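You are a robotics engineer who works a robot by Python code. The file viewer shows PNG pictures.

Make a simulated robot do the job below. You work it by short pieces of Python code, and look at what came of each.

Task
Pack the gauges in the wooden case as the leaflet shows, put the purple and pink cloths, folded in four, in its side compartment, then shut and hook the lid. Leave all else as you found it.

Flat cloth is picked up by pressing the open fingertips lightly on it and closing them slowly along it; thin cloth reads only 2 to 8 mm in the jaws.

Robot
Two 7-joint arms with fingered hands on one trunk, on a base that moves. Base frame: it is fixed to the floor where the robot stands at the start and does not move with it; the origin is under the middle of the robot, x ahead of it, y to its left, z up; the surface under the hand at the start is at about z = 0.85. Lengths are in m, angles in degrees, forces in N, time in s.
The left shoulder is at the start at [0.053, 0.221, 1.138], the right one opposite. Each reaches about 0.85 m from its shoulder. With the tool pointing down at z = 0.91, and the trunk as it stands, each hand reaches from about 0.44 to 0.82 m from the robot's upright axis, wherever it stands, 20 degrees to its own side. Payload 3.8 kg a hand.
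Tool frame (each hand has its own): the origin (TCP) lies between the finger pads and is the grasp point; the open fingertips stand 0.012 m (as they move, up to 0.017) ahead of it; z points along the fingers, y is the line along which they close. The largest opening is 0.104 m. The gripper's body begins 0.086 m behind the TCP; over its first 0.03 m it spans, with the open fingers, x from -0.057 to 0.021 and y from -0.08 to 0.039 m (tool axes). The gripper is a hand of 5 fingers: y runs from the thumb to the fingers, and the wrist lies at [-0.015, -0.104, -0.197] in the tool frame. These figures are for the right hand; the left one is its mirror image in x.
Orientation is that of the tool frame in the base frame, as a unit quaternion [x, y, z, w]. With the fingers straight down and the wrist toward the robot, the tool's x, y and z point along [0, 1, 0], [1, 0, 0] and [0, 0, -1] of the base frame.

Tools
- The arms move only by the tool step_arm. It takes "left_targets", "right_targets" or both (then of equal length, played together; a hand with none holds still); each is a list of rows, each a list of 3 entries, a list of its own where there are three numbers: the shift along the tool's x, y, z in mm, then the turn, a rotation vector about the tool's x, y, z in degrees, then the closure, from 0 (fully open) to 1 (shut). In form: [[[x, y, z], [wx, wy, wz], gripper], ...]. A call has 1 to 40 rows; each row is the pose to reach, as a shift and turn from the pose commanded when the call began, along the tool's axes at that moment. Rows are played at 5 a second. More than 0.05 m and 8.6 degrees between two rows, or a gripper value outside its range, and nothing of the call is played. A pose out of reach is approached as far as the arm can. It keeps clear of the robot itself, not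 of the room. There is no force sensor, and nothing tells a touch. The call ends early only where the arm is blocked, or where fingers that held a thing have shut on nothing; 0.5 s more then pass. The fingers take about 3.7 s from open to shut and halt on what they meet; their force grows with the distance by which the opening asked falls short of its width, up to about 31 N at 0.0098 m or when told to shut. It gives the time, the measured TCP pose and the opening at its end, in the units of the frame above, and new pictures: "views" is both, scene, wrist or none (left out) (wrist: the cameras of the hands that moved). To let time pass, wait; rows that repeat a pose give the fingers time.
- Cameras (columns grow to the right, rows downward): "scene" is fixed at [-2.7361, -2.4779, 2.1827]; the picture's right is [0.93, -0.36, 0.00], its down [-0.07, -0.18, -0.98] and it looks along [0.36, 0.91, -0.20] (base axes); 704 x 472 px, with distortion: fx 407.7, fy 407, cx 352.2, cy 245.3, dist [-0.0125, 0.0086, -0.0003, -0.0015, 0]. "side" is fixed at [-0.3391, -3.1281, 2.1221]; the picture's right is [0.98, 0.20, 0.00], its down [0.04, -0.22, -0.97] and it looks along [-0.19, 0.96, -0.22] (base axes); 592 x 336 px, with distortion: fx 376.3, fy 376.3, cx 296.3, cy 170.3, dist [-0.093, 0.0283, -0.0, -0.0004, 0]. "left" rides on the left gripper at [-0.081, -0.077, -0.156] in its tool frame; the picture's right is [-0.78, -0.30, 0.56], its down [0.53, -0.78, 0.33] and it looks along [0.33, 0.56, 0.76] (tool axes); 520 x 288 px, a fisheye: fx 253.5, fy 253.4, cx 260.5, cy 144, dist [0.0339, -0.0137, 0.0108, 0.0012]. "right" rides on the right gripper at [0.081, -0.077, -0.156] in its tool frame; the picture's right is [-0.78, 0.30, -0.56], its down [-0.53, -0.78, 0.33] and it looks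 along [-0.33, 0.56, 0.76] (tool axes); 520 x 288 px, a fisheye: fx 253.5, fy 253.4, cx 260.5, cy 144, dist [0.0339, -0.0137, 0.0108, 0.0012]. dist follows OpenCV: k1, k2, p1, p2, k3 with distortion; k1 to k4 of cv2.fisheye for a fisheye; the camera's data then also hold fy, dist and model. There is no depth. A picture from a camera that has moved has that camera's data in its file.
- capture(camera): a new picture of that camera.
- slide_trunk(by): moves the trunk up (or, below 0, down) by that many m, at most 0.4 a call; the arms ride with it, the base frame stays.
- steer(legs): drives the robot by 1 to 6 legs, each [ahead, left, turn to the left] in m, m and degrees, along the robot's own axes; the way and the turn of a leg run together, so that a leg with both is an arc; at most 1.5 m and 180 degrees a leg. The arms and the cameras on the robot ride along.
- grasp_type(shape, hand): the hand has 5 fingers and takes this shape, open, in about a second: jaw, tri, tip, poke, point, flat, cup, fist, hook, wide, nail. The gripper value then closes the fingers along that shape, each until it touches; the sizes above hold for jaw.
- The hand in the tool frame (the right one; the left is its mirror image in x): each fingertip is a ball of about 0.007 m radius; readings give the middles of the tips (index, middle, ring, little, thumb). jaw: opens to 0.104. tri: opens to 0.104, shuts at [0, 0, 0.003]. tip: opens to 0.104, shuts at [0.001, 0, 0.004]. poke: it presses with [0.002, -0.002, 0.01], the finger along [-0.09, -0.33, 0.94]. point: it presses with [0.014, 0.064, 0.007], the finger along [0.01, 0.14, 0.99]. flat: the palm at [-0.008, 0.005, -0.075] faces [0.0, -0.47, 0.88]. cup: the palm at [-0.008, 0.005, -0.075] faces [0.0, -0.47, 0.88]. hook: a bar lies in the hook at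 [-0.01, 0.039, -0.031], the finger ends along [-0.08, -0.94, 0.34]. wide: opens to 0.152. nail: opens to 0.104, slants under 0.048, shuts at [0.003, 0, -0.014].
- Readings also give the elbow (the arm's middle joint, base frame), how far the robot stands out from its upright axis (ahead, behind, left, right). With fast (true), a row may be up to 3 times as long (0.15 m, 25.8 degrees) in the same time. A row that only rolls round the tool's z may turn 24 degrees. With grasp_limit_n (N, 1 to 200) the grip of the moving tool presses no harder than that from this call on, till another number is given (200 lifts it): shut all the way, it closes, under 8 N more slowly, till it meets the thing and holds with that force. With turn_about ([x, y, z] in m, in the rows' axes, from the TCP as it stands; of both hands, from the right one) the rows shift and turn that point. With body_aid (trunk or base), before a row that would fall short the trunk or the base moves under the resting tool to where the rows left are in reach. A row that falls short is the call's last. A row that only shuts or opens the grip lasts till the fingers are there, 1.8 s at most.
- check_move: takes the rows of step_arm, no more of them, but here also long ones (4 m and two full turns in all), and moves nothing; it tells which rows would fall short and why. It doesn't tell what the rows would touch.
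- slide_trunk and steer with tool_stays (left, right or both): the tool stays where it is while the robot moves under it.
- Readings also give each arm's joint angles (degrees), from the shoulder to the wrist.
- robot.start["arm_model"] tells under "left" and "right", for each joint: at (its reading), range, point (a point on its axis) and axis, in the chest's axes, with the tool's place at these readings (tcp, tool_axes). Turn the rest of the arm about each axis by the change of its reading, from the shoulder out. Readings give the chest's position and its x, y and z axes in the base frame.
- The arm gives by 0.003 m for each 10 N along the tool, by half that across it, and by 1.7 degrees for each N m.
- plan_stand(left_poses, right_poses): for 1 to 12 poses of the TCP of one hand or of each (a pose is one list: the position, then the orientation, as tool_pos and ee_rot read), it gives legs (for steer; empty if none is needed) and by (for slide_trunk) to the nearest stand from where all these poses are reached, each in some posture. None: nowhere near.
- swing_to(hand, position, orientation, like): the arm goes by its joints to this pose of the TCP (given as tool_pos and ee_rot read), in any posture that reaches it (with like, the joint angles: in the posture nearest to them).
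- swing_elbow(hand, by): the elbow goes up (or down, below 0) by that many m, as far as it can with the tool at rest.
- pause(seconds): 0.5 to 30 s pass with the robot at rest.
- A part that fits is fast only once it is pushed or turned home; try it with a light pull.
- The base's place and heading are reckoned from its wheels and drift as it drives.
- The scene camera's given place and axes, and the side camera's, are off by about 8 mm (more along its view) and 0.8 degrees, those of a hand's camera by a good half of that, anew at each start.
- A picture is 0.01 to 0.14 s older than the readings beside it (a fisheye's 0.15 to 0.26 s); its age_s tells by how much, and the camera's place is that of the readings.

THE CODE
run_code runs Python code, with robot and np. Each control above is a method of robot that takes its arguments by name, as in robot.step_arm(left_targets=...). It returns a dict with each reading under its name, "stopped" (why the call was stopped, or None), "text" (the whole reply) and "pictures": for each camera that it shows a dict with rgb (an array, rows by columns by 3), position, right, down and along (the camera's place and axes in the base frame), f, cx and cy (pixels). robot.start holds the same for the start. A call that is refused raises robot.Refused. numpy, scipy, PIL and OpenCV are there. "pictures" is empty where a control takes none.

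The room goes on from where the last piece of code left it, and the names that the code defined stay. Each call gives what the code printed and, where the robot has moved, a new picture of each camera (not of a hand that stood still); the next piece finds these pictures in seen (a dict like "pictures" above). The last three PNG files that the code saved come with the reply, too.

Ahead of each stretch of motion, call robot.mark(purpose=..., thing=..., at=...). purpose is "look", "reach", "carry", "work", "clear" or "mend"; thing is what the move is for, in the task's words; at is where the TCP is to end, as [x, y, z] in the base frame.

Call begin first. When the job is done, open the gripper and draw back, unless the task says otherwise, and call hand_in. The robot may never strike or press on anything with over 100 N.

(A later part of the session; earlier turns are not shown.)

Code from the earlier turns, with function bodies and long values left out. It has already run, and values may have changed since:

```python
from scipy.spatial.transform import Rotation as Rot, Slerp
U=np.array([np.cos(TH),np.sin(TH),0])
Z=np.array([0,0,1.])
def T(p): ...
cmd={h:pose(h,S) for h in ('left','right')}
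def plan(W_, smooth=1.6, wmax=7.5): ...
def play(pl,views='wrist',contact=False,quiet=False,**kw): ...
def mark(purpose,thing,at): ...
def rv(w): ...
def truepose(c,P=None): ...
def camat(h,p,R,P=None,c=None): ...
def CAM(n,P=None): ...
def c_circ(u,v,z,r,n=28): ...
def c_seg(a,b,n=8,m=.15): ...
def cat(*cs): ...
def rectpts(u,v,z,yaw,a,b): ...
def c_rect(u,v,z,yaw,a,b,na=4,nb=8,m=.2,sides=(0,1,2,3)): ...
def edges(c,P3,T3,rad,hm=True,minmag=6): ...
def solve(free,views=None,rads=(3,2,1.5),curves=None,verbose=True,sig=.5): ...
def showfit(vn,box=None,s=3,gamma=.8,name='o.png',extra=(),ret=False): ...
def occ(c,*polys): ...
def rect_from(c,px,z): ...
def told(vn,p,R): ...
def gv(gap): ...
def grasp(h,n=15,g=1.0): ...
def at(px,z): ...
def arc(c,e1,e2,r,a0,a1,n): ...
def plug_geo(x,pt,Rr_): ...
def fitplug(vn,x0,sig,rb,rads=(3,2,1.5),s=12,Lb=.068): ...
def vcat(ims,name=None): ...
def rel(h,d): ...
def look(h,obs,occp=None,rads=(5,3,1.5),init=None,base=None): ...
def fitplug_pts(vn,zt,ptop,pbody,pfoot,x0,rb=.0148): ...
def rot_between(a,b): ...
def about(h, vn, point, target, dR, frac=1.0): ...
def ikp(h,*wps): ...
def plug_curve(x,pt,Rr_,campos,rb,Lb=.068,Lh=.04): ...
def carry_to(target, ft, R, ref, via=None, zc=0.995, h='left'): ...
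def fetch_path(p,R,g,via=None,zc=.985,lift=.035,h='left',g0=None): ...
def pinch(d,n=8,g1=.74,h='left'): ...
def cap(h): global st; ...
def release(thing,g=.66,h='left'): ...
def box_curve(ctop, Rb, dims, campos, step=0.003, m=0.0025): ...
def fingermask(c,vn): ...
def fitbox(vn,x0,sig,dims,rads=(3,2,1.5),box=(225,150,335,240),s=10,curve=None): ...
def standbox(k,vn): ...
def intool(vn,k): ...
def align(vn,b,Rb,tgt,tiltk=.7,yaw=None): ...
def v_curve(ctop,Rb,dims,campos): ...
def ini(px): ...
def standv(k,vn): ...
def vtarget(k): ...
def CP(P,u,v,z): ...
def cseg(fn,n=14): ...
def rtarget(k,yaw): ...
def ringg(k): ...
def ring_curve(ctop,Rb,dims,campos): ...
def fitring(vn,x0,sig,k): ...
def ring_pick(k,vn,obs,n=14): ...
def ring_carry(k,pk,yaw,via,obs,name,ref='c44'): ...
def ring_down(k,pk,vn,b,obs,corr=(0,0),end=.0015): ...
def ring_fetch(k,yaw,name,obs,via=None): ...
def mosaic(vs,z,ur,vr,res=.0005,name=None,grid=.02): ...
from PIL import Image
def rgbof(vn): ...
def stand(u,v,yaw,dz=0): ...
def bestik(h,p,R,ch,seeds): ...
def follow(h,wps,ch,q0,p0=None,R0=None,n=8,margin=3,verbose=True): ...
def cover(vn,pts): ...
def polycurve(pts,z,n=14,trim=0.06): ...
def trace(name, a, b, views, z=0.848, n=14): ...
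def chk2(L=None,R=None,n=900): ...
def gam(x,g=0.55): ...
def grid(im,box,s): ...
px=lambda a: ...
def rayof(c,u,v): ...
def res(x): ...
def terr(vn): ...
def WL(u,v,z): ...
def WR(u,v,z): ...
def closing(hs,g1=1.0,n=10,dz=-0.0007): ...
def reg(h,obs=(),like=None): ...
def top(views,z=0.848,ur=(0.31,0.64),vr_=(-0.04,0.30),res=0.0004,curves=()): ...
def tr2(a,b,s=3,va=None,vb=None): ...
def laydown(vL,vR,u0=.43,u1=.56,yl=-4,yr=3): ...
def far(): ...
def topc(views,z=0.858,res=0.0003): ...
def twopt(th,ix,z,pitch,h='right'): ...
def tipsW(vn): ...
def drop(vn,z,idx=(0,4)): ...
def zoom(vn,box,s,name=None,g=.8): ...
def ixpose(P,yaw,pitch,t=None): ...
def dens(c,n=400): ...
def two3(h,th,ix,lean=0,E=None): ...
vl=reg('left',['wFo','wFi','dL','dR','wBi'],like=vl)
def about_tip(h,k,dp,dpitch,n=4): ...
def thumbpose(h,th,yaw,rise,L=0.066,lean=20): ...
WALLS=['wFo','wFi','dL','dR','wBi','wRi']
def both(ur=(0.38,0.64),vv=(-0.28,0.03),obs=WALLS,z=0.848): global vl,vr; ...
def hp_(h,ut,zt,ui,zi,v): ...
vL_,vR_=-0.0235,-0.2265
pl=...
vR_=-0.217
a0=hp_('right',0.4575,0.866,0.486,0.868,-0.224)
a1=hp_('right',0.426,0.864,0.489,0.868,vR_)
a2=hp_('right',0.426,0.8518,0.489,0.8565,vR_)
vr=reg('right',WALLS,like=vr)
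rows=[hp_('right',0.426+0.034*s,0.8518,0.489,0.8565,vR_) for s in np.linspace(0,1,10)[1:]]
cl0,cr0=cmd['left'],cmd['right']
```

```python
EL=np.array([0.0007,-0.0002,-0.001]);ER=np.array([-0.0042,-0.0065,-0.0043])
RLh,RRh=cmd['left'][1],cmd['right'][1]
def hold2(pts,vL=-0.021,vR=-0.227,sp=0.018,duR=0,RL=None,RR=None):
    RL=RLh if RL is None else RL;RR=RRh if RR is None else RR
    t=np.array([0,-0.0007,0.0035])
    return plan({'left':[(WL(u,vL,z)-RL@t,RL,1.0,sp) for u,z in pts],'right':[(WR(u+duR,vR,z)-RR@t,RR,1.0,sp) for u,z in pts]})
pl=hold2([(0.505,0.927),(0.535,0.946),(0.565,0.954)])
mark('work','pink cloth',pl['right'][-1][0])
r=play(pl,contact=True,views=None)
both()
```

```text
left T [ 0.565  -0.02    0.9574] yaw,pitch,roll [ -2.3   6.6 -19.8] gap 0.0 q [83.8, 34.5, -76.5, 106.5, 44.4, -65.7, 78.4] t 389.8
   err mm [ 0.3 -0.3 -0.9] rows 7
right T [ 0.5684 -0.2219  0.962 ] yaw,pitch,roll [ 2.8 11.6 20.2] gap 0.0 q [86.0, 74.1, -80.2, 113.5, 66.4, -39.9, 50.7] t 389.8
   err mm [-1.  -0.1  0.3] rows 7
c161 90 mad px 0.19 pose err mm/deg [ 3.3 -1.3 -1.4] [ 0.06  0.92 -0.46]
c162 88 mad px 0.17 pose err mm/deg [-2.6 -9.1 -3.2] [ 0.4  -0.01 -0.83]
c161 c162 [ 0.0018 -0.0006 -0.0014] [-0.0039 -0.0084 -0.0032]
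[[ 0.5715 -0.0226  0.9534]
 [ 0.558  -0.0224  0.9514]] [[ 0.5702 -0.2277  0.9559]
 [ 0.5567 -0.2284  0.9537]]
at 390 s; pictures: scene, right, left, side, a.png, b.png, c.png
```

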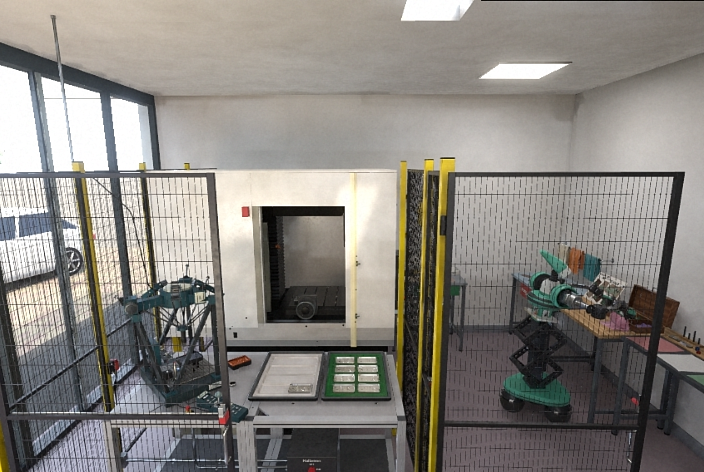

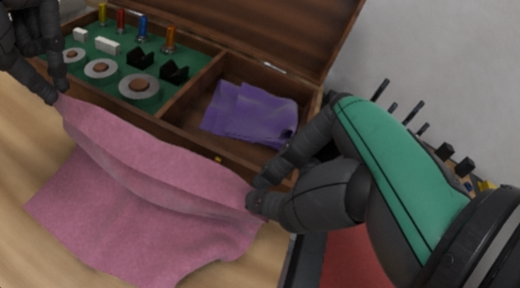

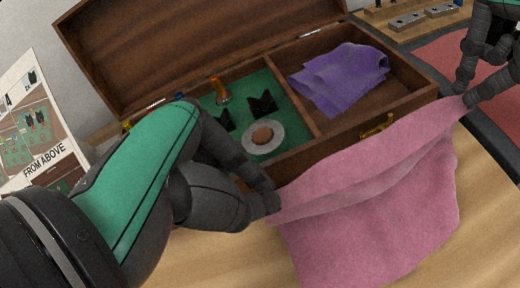

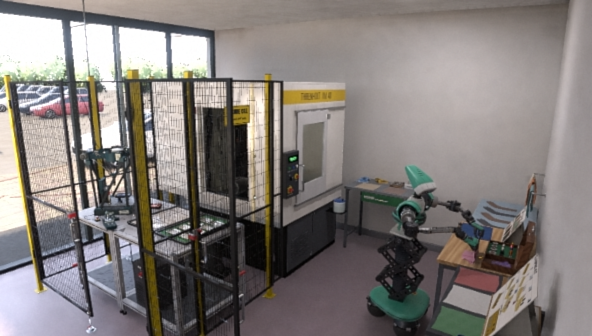

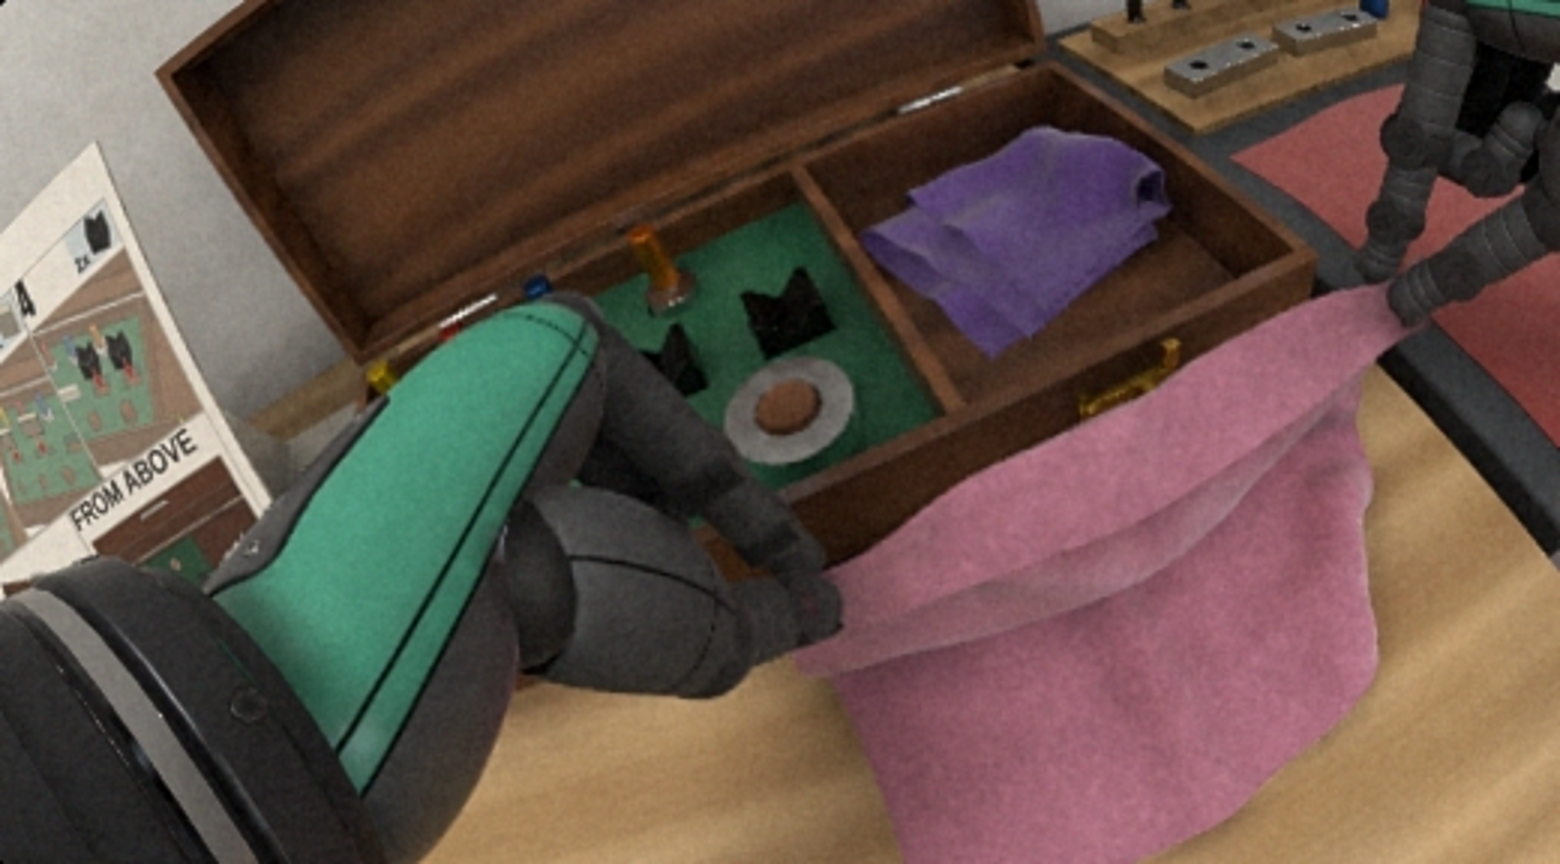

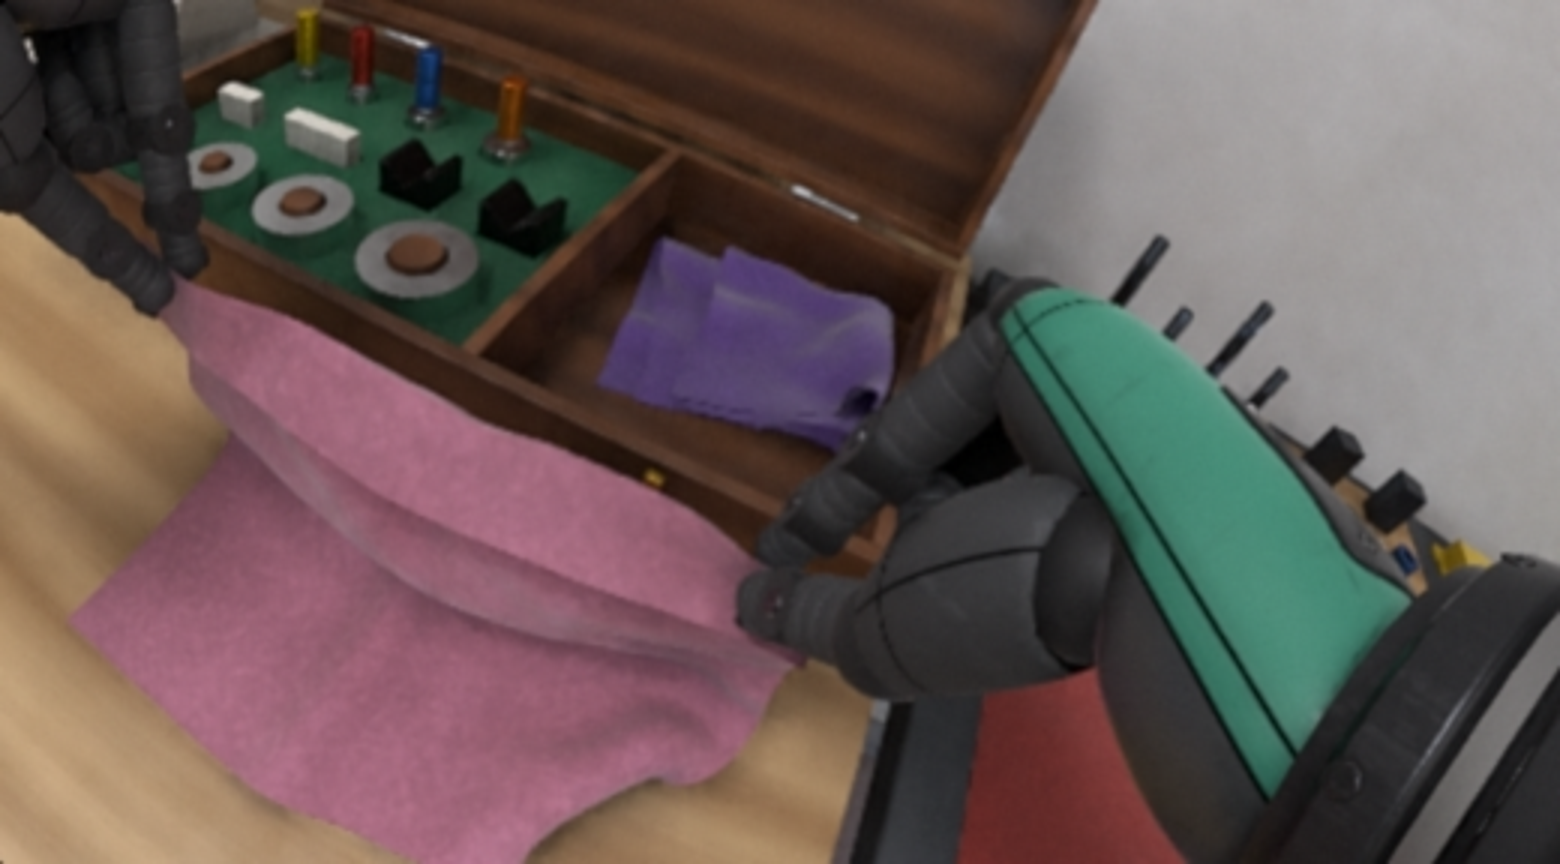

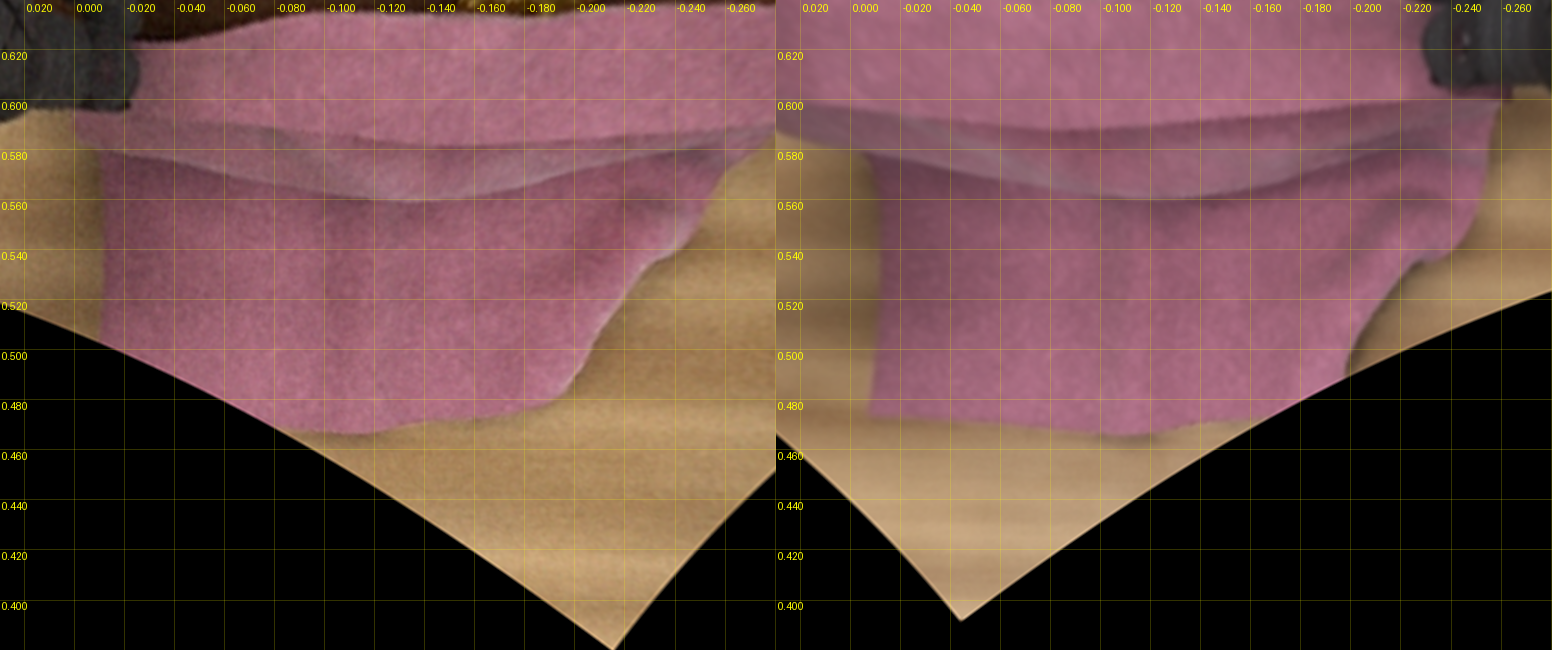

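```python
VPUR2=(vl,vr)
def hp2(u,z,vL=-0.021,vR=-0.227,RL=None,RR=None):
    RL=RLh if RL is None else RL;RR=RRh if RR is None else RR;t=np.array([0,-0.0007,0.0035])
    return (WL(u,vL,z)-RL@t,RL),(WR(u,vR,z)-RR@t,RR)
for u0 in (0.42,0.40,0.38):
    w=[hp2(0.5,1.03),hp2(u0,1.075),hp2(u0+.06,1.04),hp2(0.58,0.94)]
    chk2(L=[x[0] for x in w],R=[x[1] for x in w],n=500)
    ikp('left',*[x[0] for x in w[:2]]);ikp('right',*[x[1] for x in w[:2]])
```

```text
every row is in reach
--
rows 7 worst 0.0 q [ 95.  38. -66. 132.  58. -89.  92.]
rows 7 worst 0.0 q [ 99.  97. -69. 140.  87. -56.  51.]
every row is in reach
--
rows 7 worst 0.0 q [ 95.  38. -65. 136.  59. -91.  95.]
rows 7 worst 2.3 q [123.  99. -91. 142.  88. -60.  49.]
right hand would fall short: row 2 (row 2: joint 4 at its end (1 is at the shoulder); short by 0.022 m and 0.0 degrees; another posture of the arm reaches the last pose; with body_aid the robot looks for a place from which the rows are in reach)
--
rows 8 worst 0.0 q [ 96.  37. -65. 139.  60. -94.  98.]
rows 8 worst 9.78 q [ 143.  101. -107.  142.   91.  -65.   47.]
at 390 s; pictures: scene, side
```

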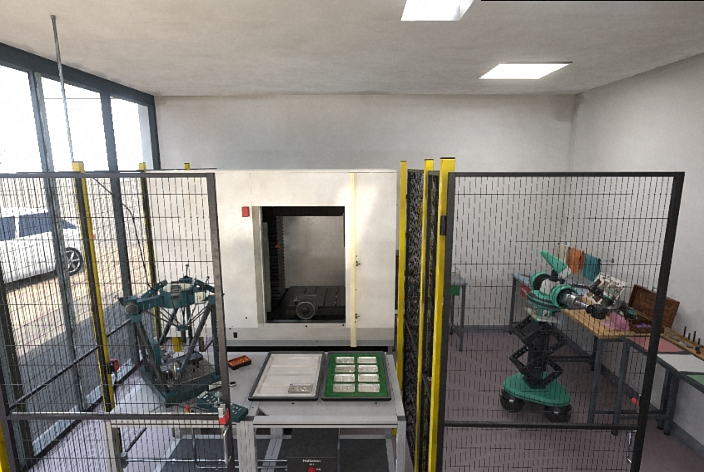

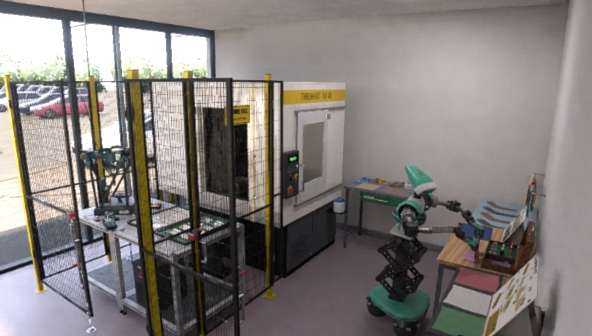

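```python
def RLp(pt): return RLh@Rot.from_euler('x',-(pt-7),degrees=True).as_matrix()
def RRp(pt): return RRh@Rot.from_euler('x',-(pt-11),degrees=True).as_matrix()
def hold3(pts,smooth=1.6):
    W_={'left':[],'right':[]}
    for w in pts:
        u,z,pt,sp=w[:4];vv=w[4] if len(w)>4 else (-0.020,-0.226);du=w[5] if len(w)>5 else 0
        a,_=hp2(u,z,vv[0],vv[1],RLp(pt),RRp(pt));_,b=hp2(u+du,z,vv[0],vv[1],RLp(pt),RRp(pt))
        W_['left'].append((a[0],a[1],1.0,sp));W_['right'].append((b[0],b[1],1.0,sp))
    return plan(W_,smooth)
pl=hold3([(0.52,1.01,4,0.025),(0.47,1.07,-3,0.025),(0.40,1.092,-8,0.018)])
chk2(L=[x[:2] for x in pl['left']],R=[x[:2] for x in pl['right']],n=400)
mark('mend','pink cloth',pl['right'][-1][0])
r=play(pl,contact=True,views=None)
both(ur=(0.30,0.56),obs=['wFo','wFi','dL','dR'])
```

```text
every row is in reach
--
left T [ 0.402  -0.0191  1.0965] yaw,pitch,roll [ -7.1  -7.2 -19.8] gap 0.0 q [98.3, 35.9, -62.1, 123.3, 78.0, -91.3, 85.2] t 392.6
   err mm [ 1.5 -0.3  0.3] rows 12
right T [ 0.4039 -0.2204  1.0992] yaw,pitch,roll [ 9.3 -6.2 20.5] gap 0.0 q [100.7, 85.3, -63.3, 127.3, 103.7, -76.8, 43.9] t 392.6
   err mm [-1.6  0.1 -0.3] rows 12
c163 53 mad px 0.12 pose err mm/deg [ 4.6 -0.3 -0.7] [ 0.08  0.74 -0.3 ]
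c164 72 mad px 0.15 pose err mm/deg [-3.2 -7.2 -3.3] [ 0.67 -0.03 -0.75]
c163 c164 [ 0.0031  0.0002 -0.0007] [-0.0046 -0.0067 -0.0033]
[[ 0.4089 -0.0212  1.0921]
 [ 0.3954 -0.0199  1.0934]] [[ 0.4051 -0.2232  1.0907]
 [ 0.3913 -0.2274  1.0923]]
at 394 s; pictures: scene, right, left, side, a.png, b.png, c.png
```

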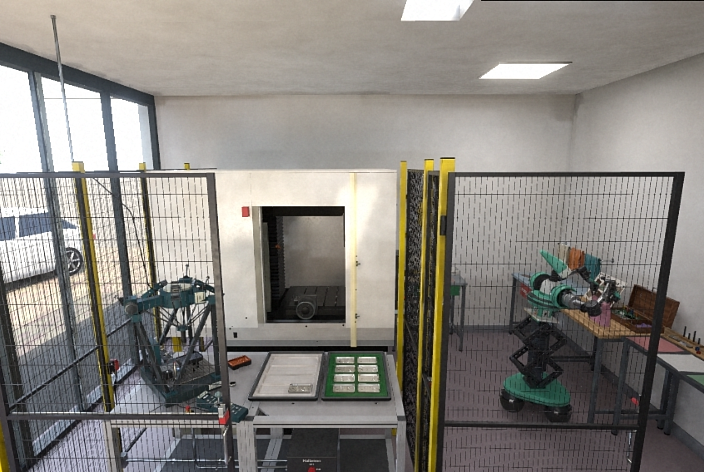

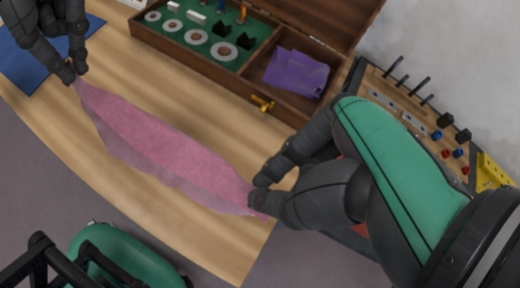

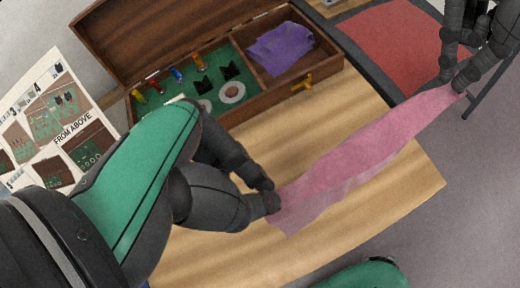

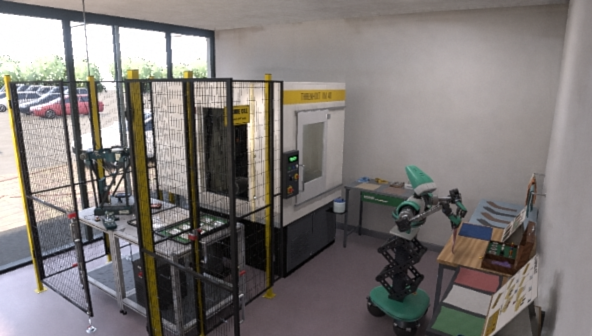

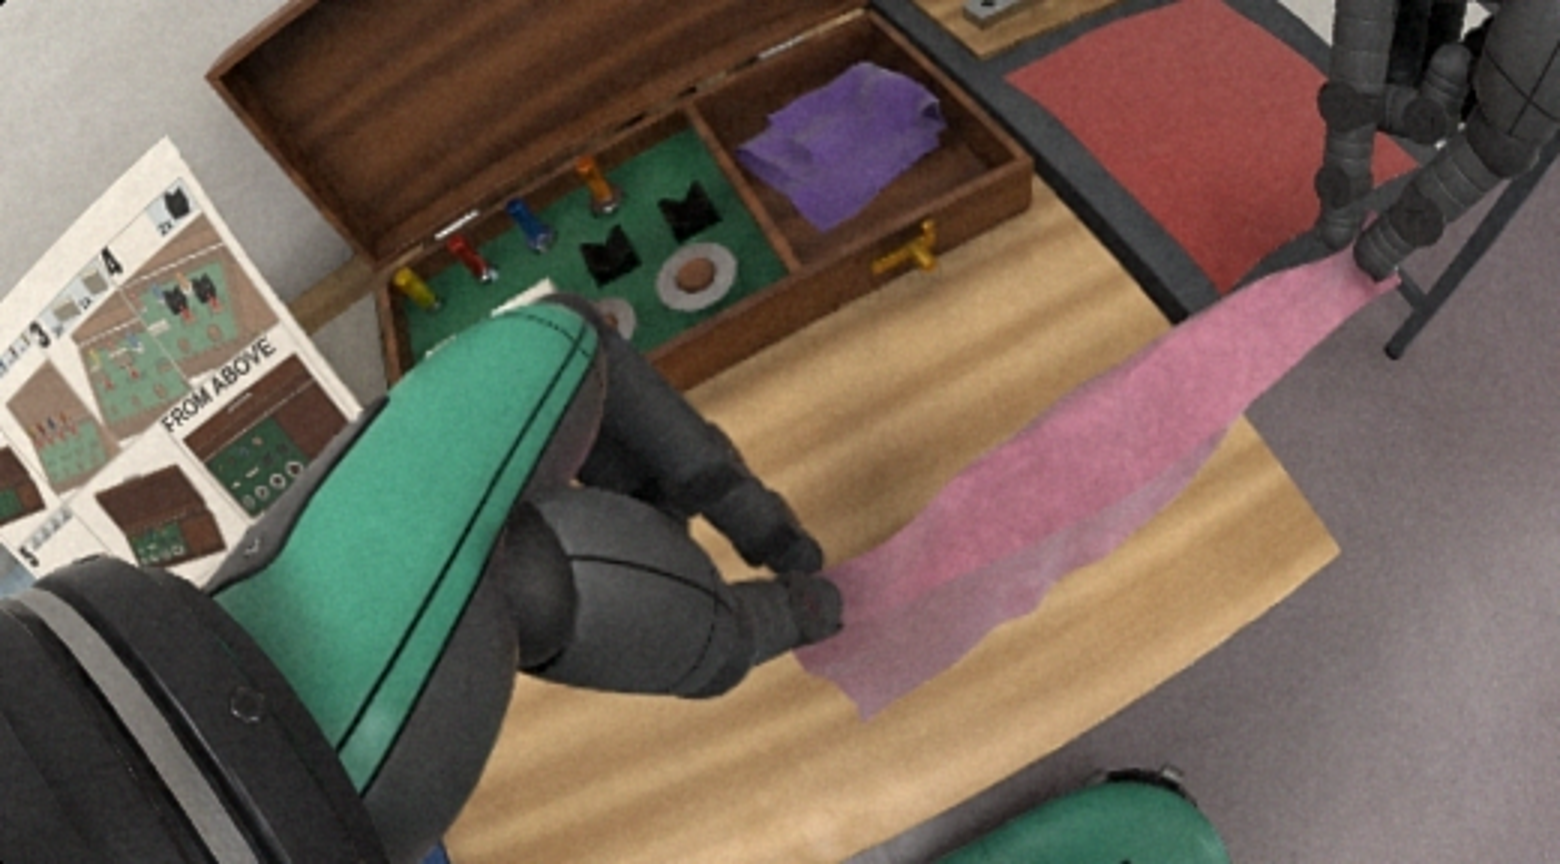

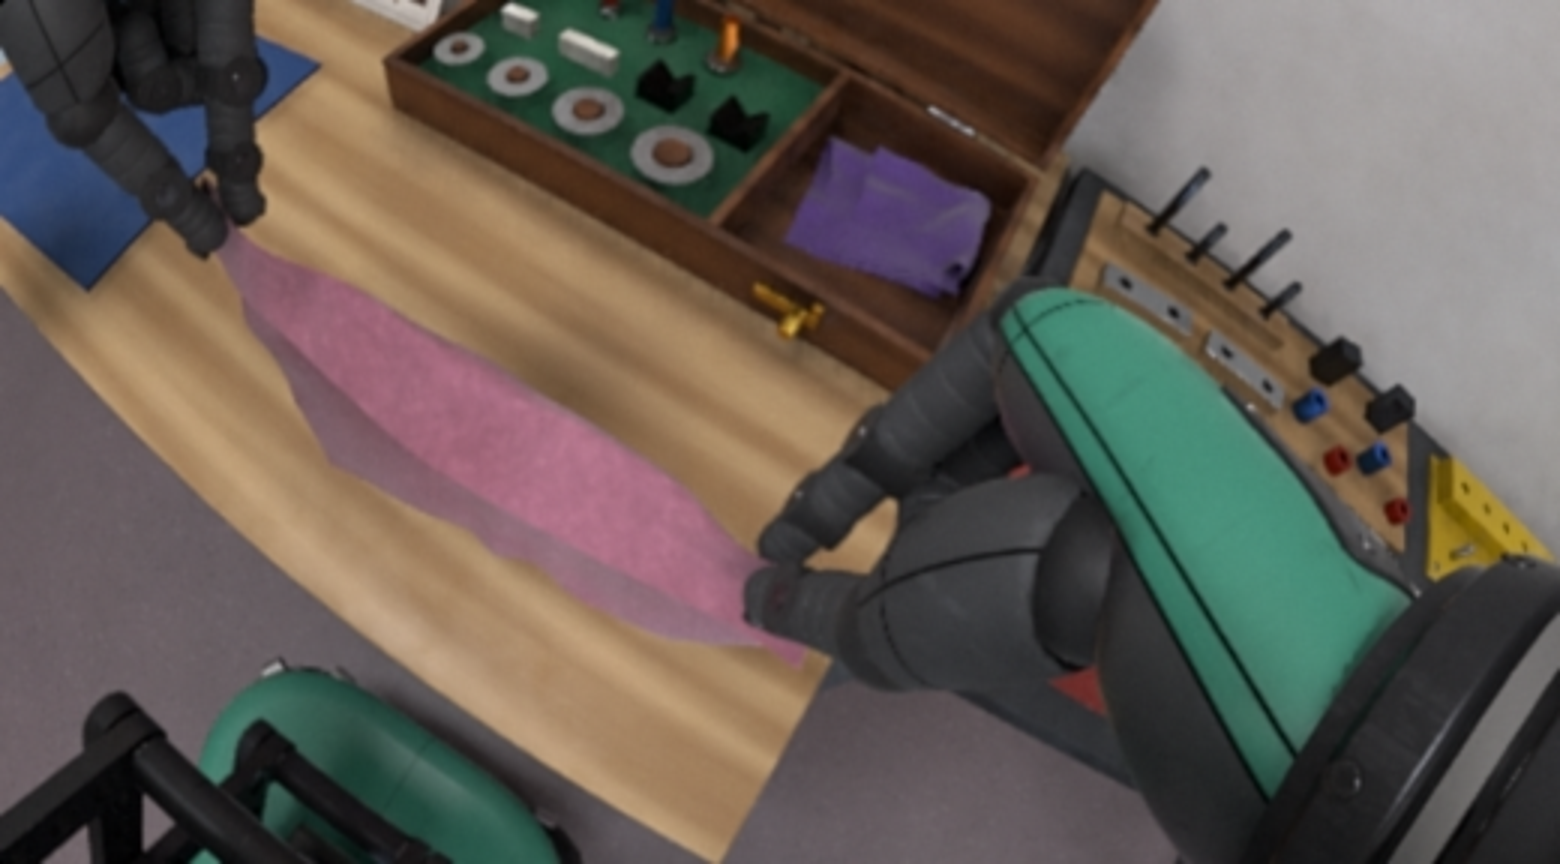

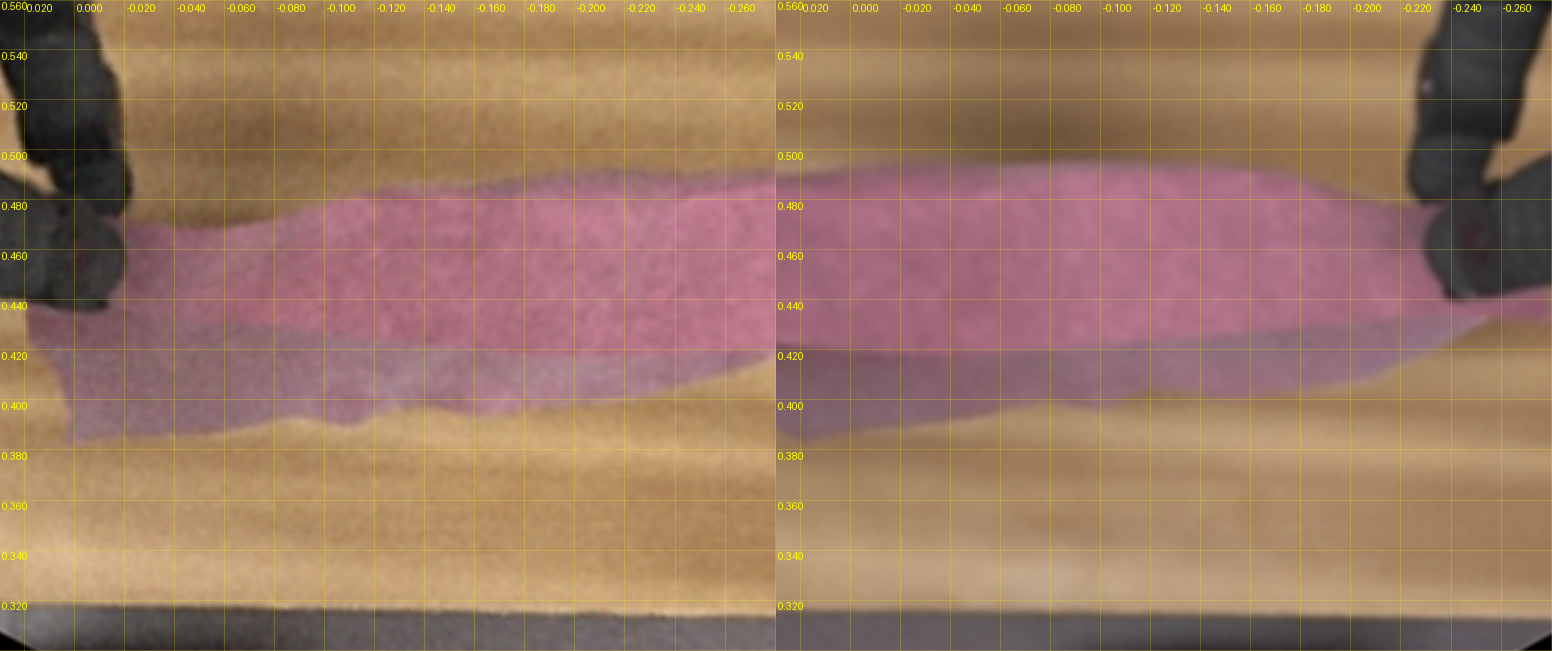

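```python
p,e=tr2((868,722),(330,462));print(T(p),e)
p,e=tr2((1035,608),(495,555));print(T(p),e)
def farz(n=8):
    A_=np.mean([robot.capture(camera='side')['pictures']['side']['rgb'].astype(float) for i in range(n)],0);B_=np.mean([robot.capture(camera='scene')['pictures']['scene']['rgb'].astype(float) for i in range(n)],0)
    a=Image.fromarray(A_[205:275,430:500].astype(np.uint8)).resize((840,840),Image.BICUBIC);b=Image.fromarray(B_[275:345,575:645].astype(np.uint8)).resize((840,840),Image.BICUBIC)
    Image.fromarray(np.hstack([np.array(a),np.array(b)])).save('f.png')
farz()
```

```text
[ 0.3793 -0.0025  0.8895] [array([-0.1, -0.2]), array([-0.2,  0.2])]
[ 0.39   -0.1068  0.8775] [array([-0.5, -1.2]), array([-0.8,  1. ])]
at 395 s; pictures: f.png
```

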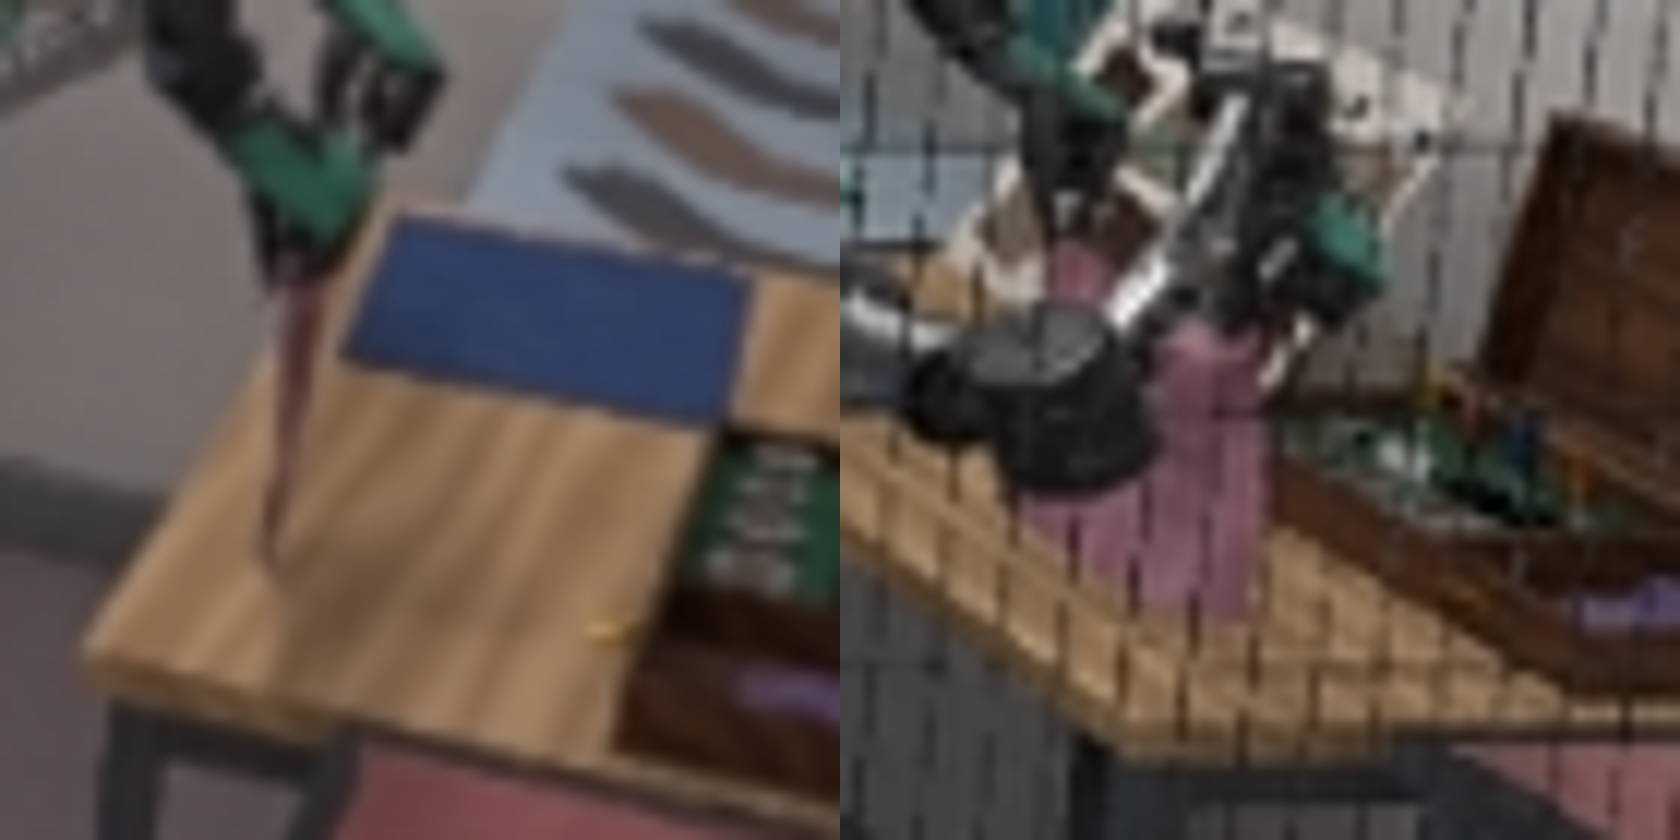

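```python
pl=hold3([(0.372,1.068,-10,0.015),(0.45,1.042,-6,0.02),(0.505,1.008,-2,0.018)])
chk2(L=[x[:2] for x in pl['left']],R=[x[:2] for x in pl['right']],n=400)
mark('work','pink cloth',pl['right'][-1][0])
r=play(pl,contact=True,views=None)
both(ur=(0.34,0.60),obs=['wFo','wFi','dL','dR'])
```

```text
every row is in reach
--
left T [ 0.5059 -0.0193  1.0121] yaw,pitch,roll [ -5.3  -1.9 -20.1] gap 0.0 q [89.3, 36.0, -70.8, 112.7, 60.9, -76.5, 76.4] t 397.9
   err mm [ 0.7 -0.6 -0.2] rows 12
right T [ 0.5096 -0.2205  1.0155] yaw,pitch,roll [ 7.5 -1.  20. ] gap 0.0 q [97.4, 76.4, -78.9, 115.9, 88.5, -59.0, 40.4] t 397.9
   err mm [-0.5  0.1 -0.1] rows 12
c165 51 mad px 0.1 pose err mm/deg [ 4.1 -0.3 -1.2] [ 0.14  0.78 -0.32]
c166 66 mad px 0.14 pose err mm/deg [-2.6 -8.2 -3.5] [ 0.59  0.02 -0.82]
c165 c166 [ 0.0026  0.0003 -0.0012] [-0.004  -0.0076 -0.0035]
[[ 0.5126 -0.0211  1.0077]
 [ 0.499  -0.0202  1.0077]] [[ 0.5114 -0.2249  1.0073]
 [ 0.4963 -0.2288  1.0078]]
at 398 s; pictures: scene, right, left, side, a.png, b.png, c.png
```

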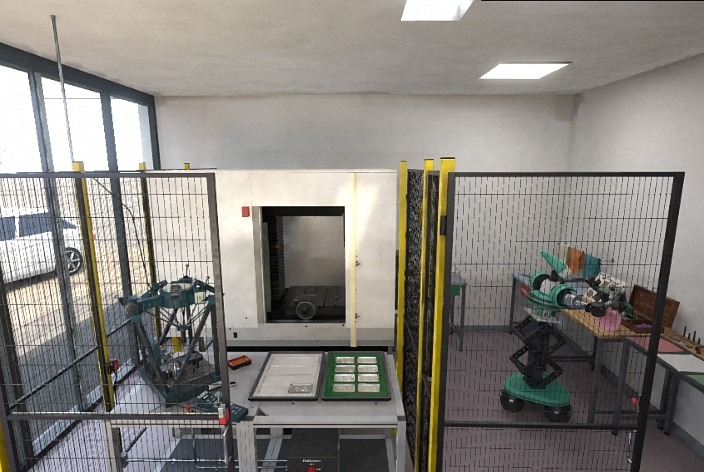

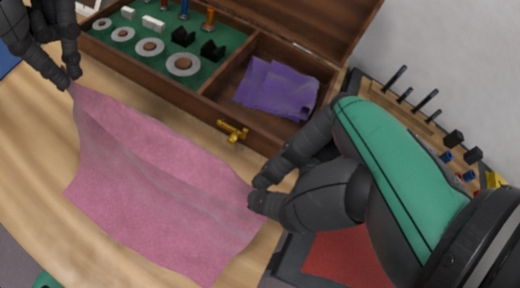

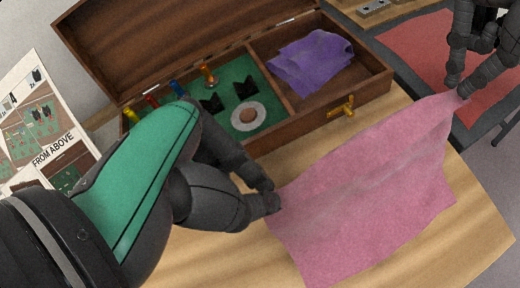

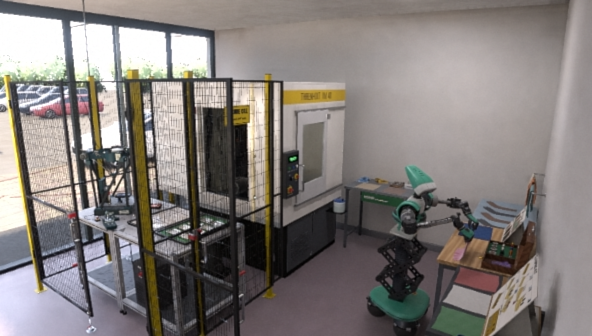

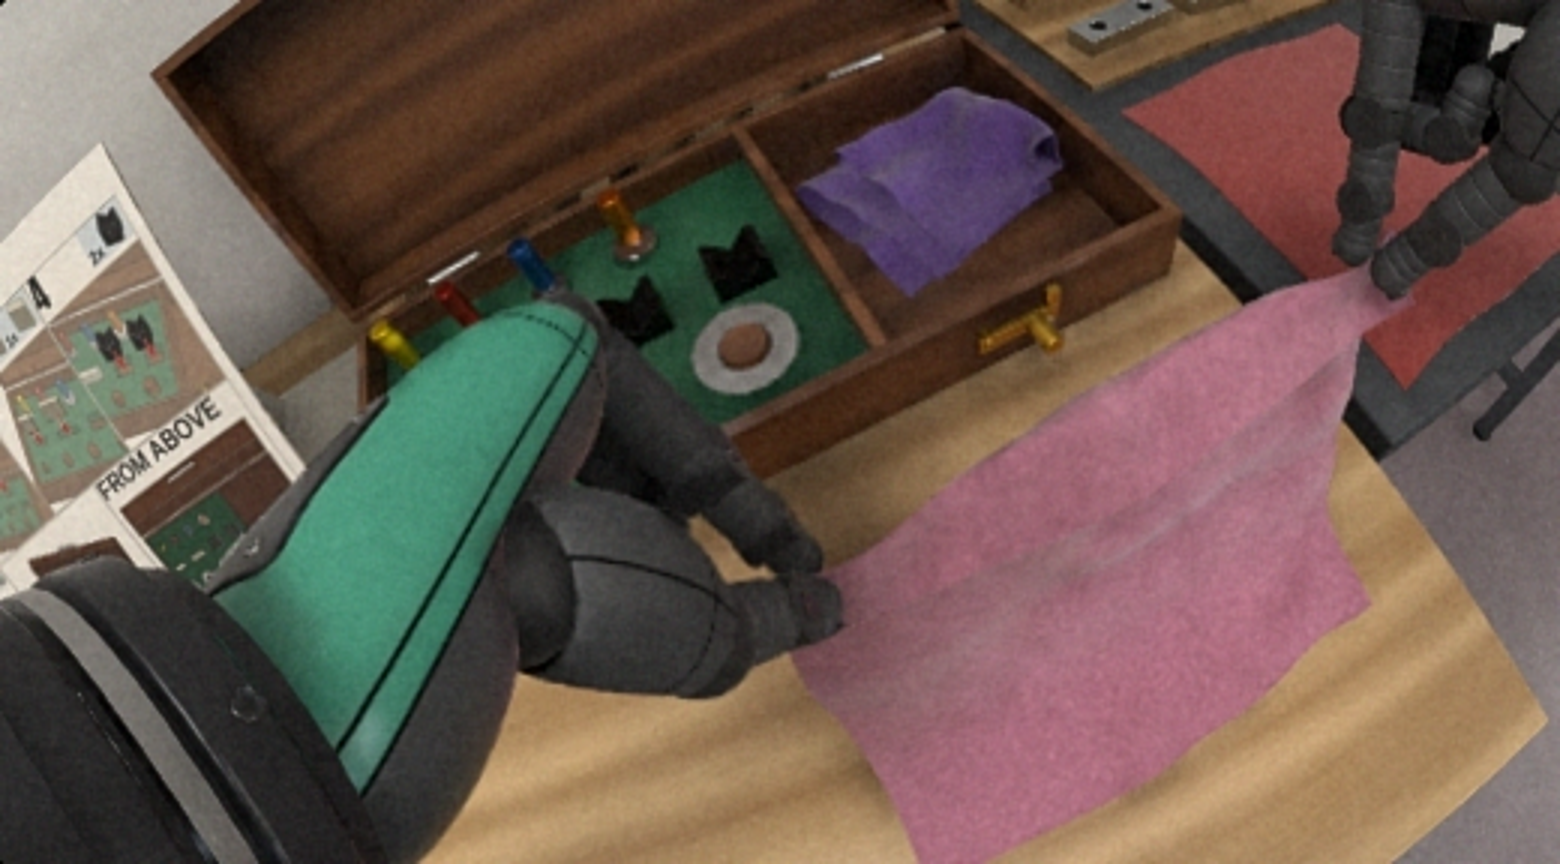

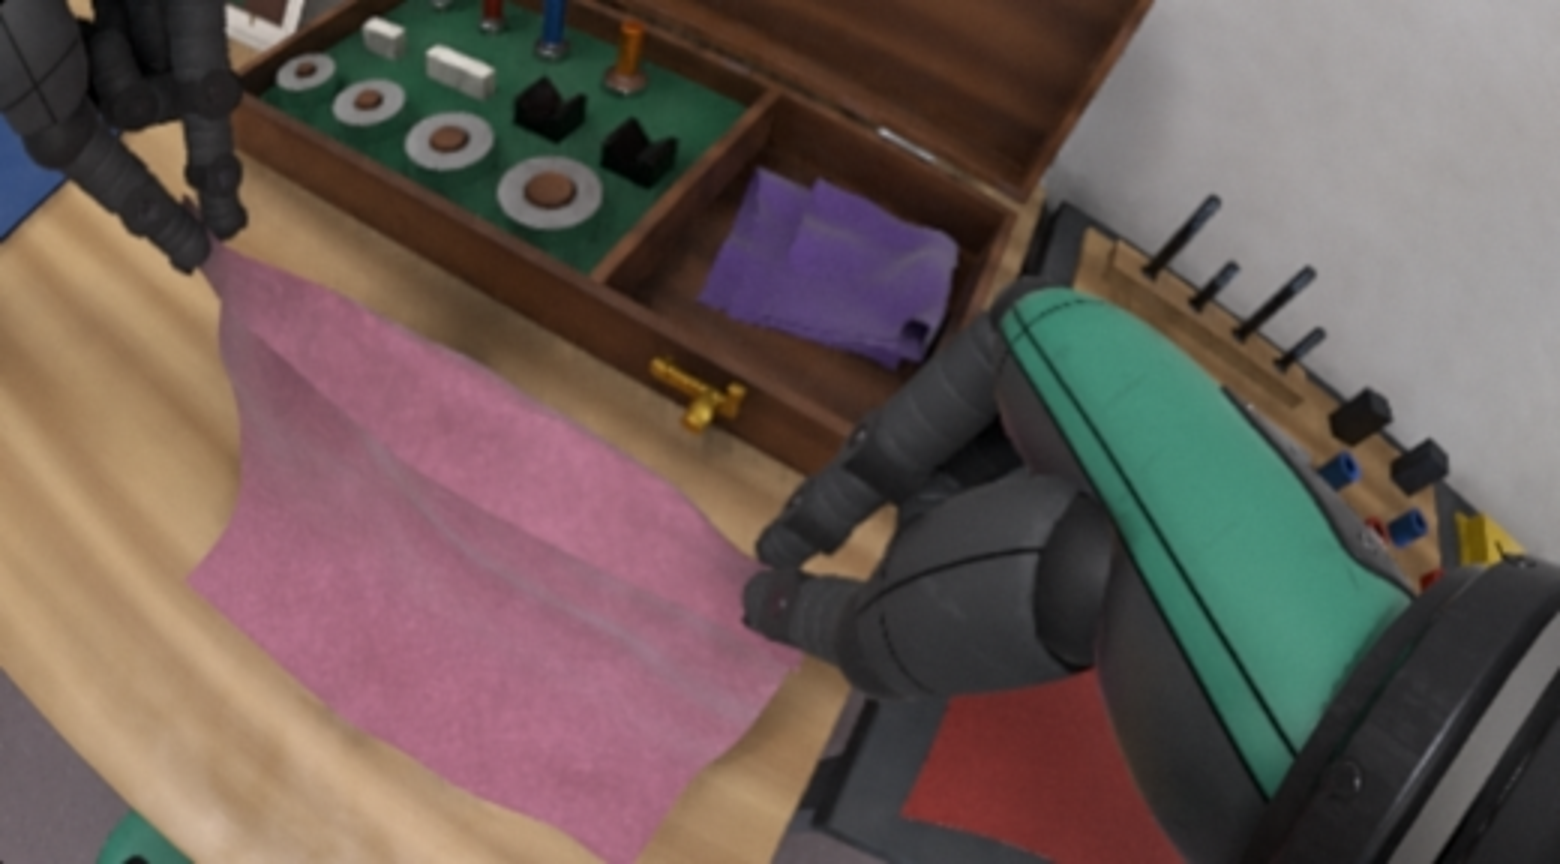

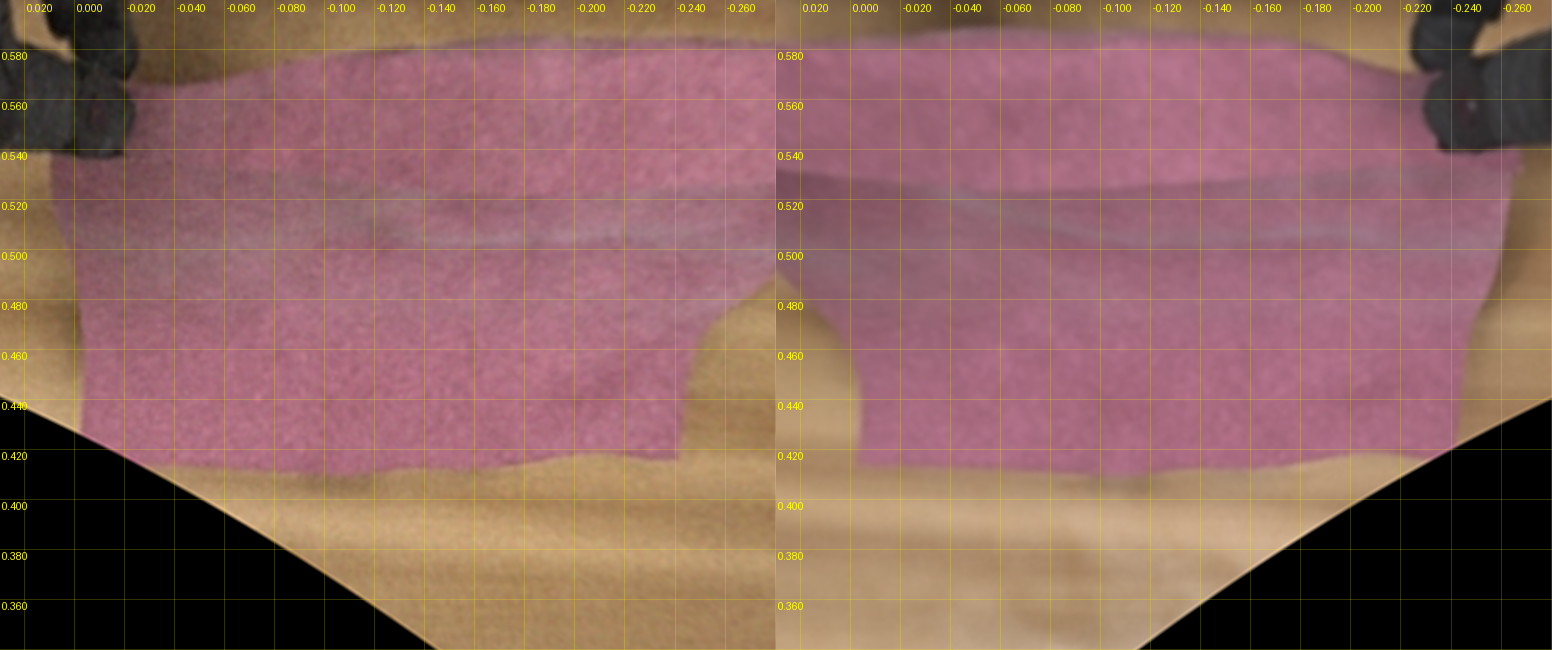

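```python
pl=hold3([(0.55,0.968,2,0.018),(0.59,0.930,4,0.015),(0.588,0.923,4,0.008)])
mark('work','pink cloth',pl['right'][-1][0])
r=play(pl,contact=True,views=None)
both(ur=(0.38,0.64),obs=WALLS)
```

```text
left T [ 0.5881 -0.0182  0.9268] yaw,pitch,roll [ -3.1   3.8 -19.9] gap 0.0 q [82.3, 32.2, -77.2, 98.7, 47.1, -61.6, 73.5] t 400.5
   err mm [ 0.2  0.5 -0.5] rows 10
right T [ 0.5919 -0.2207  0.9313] yaw,pitch,roll [ 5.5  4.6 20. ] gap 0.0 q [87.5, 66.5, -82.7, 101.8, 77.6, -42.9, 39.0] t 400.5
   err mm [-0.8 -0.1  0.7] rows 10
c167 89 mad px 0.15 pose err mm/deg [ 3.5 -2.  -1.3] [ 0.04  0.91 -0.66]
c168 72 mad px 0.2 pose err mm/deg [-2.1 -9.6 -3.6] [ 0.42 -0.13 -0.77]
c167 c168 [ 0.002  -0.0014 -0.0013] [-0.0034 -0.0089 -0.0036]
[[ 0.5946 -0.0216  0.9226]
 [ 0.581  -0.0211  0.9213]] [[ 0.5948 -0.2265  0.9237]
 [ 0.5797 -0.2299  0.9226]]
at 401 s; pictures: scene, right, left, side, a.png, b.png, c.png
```

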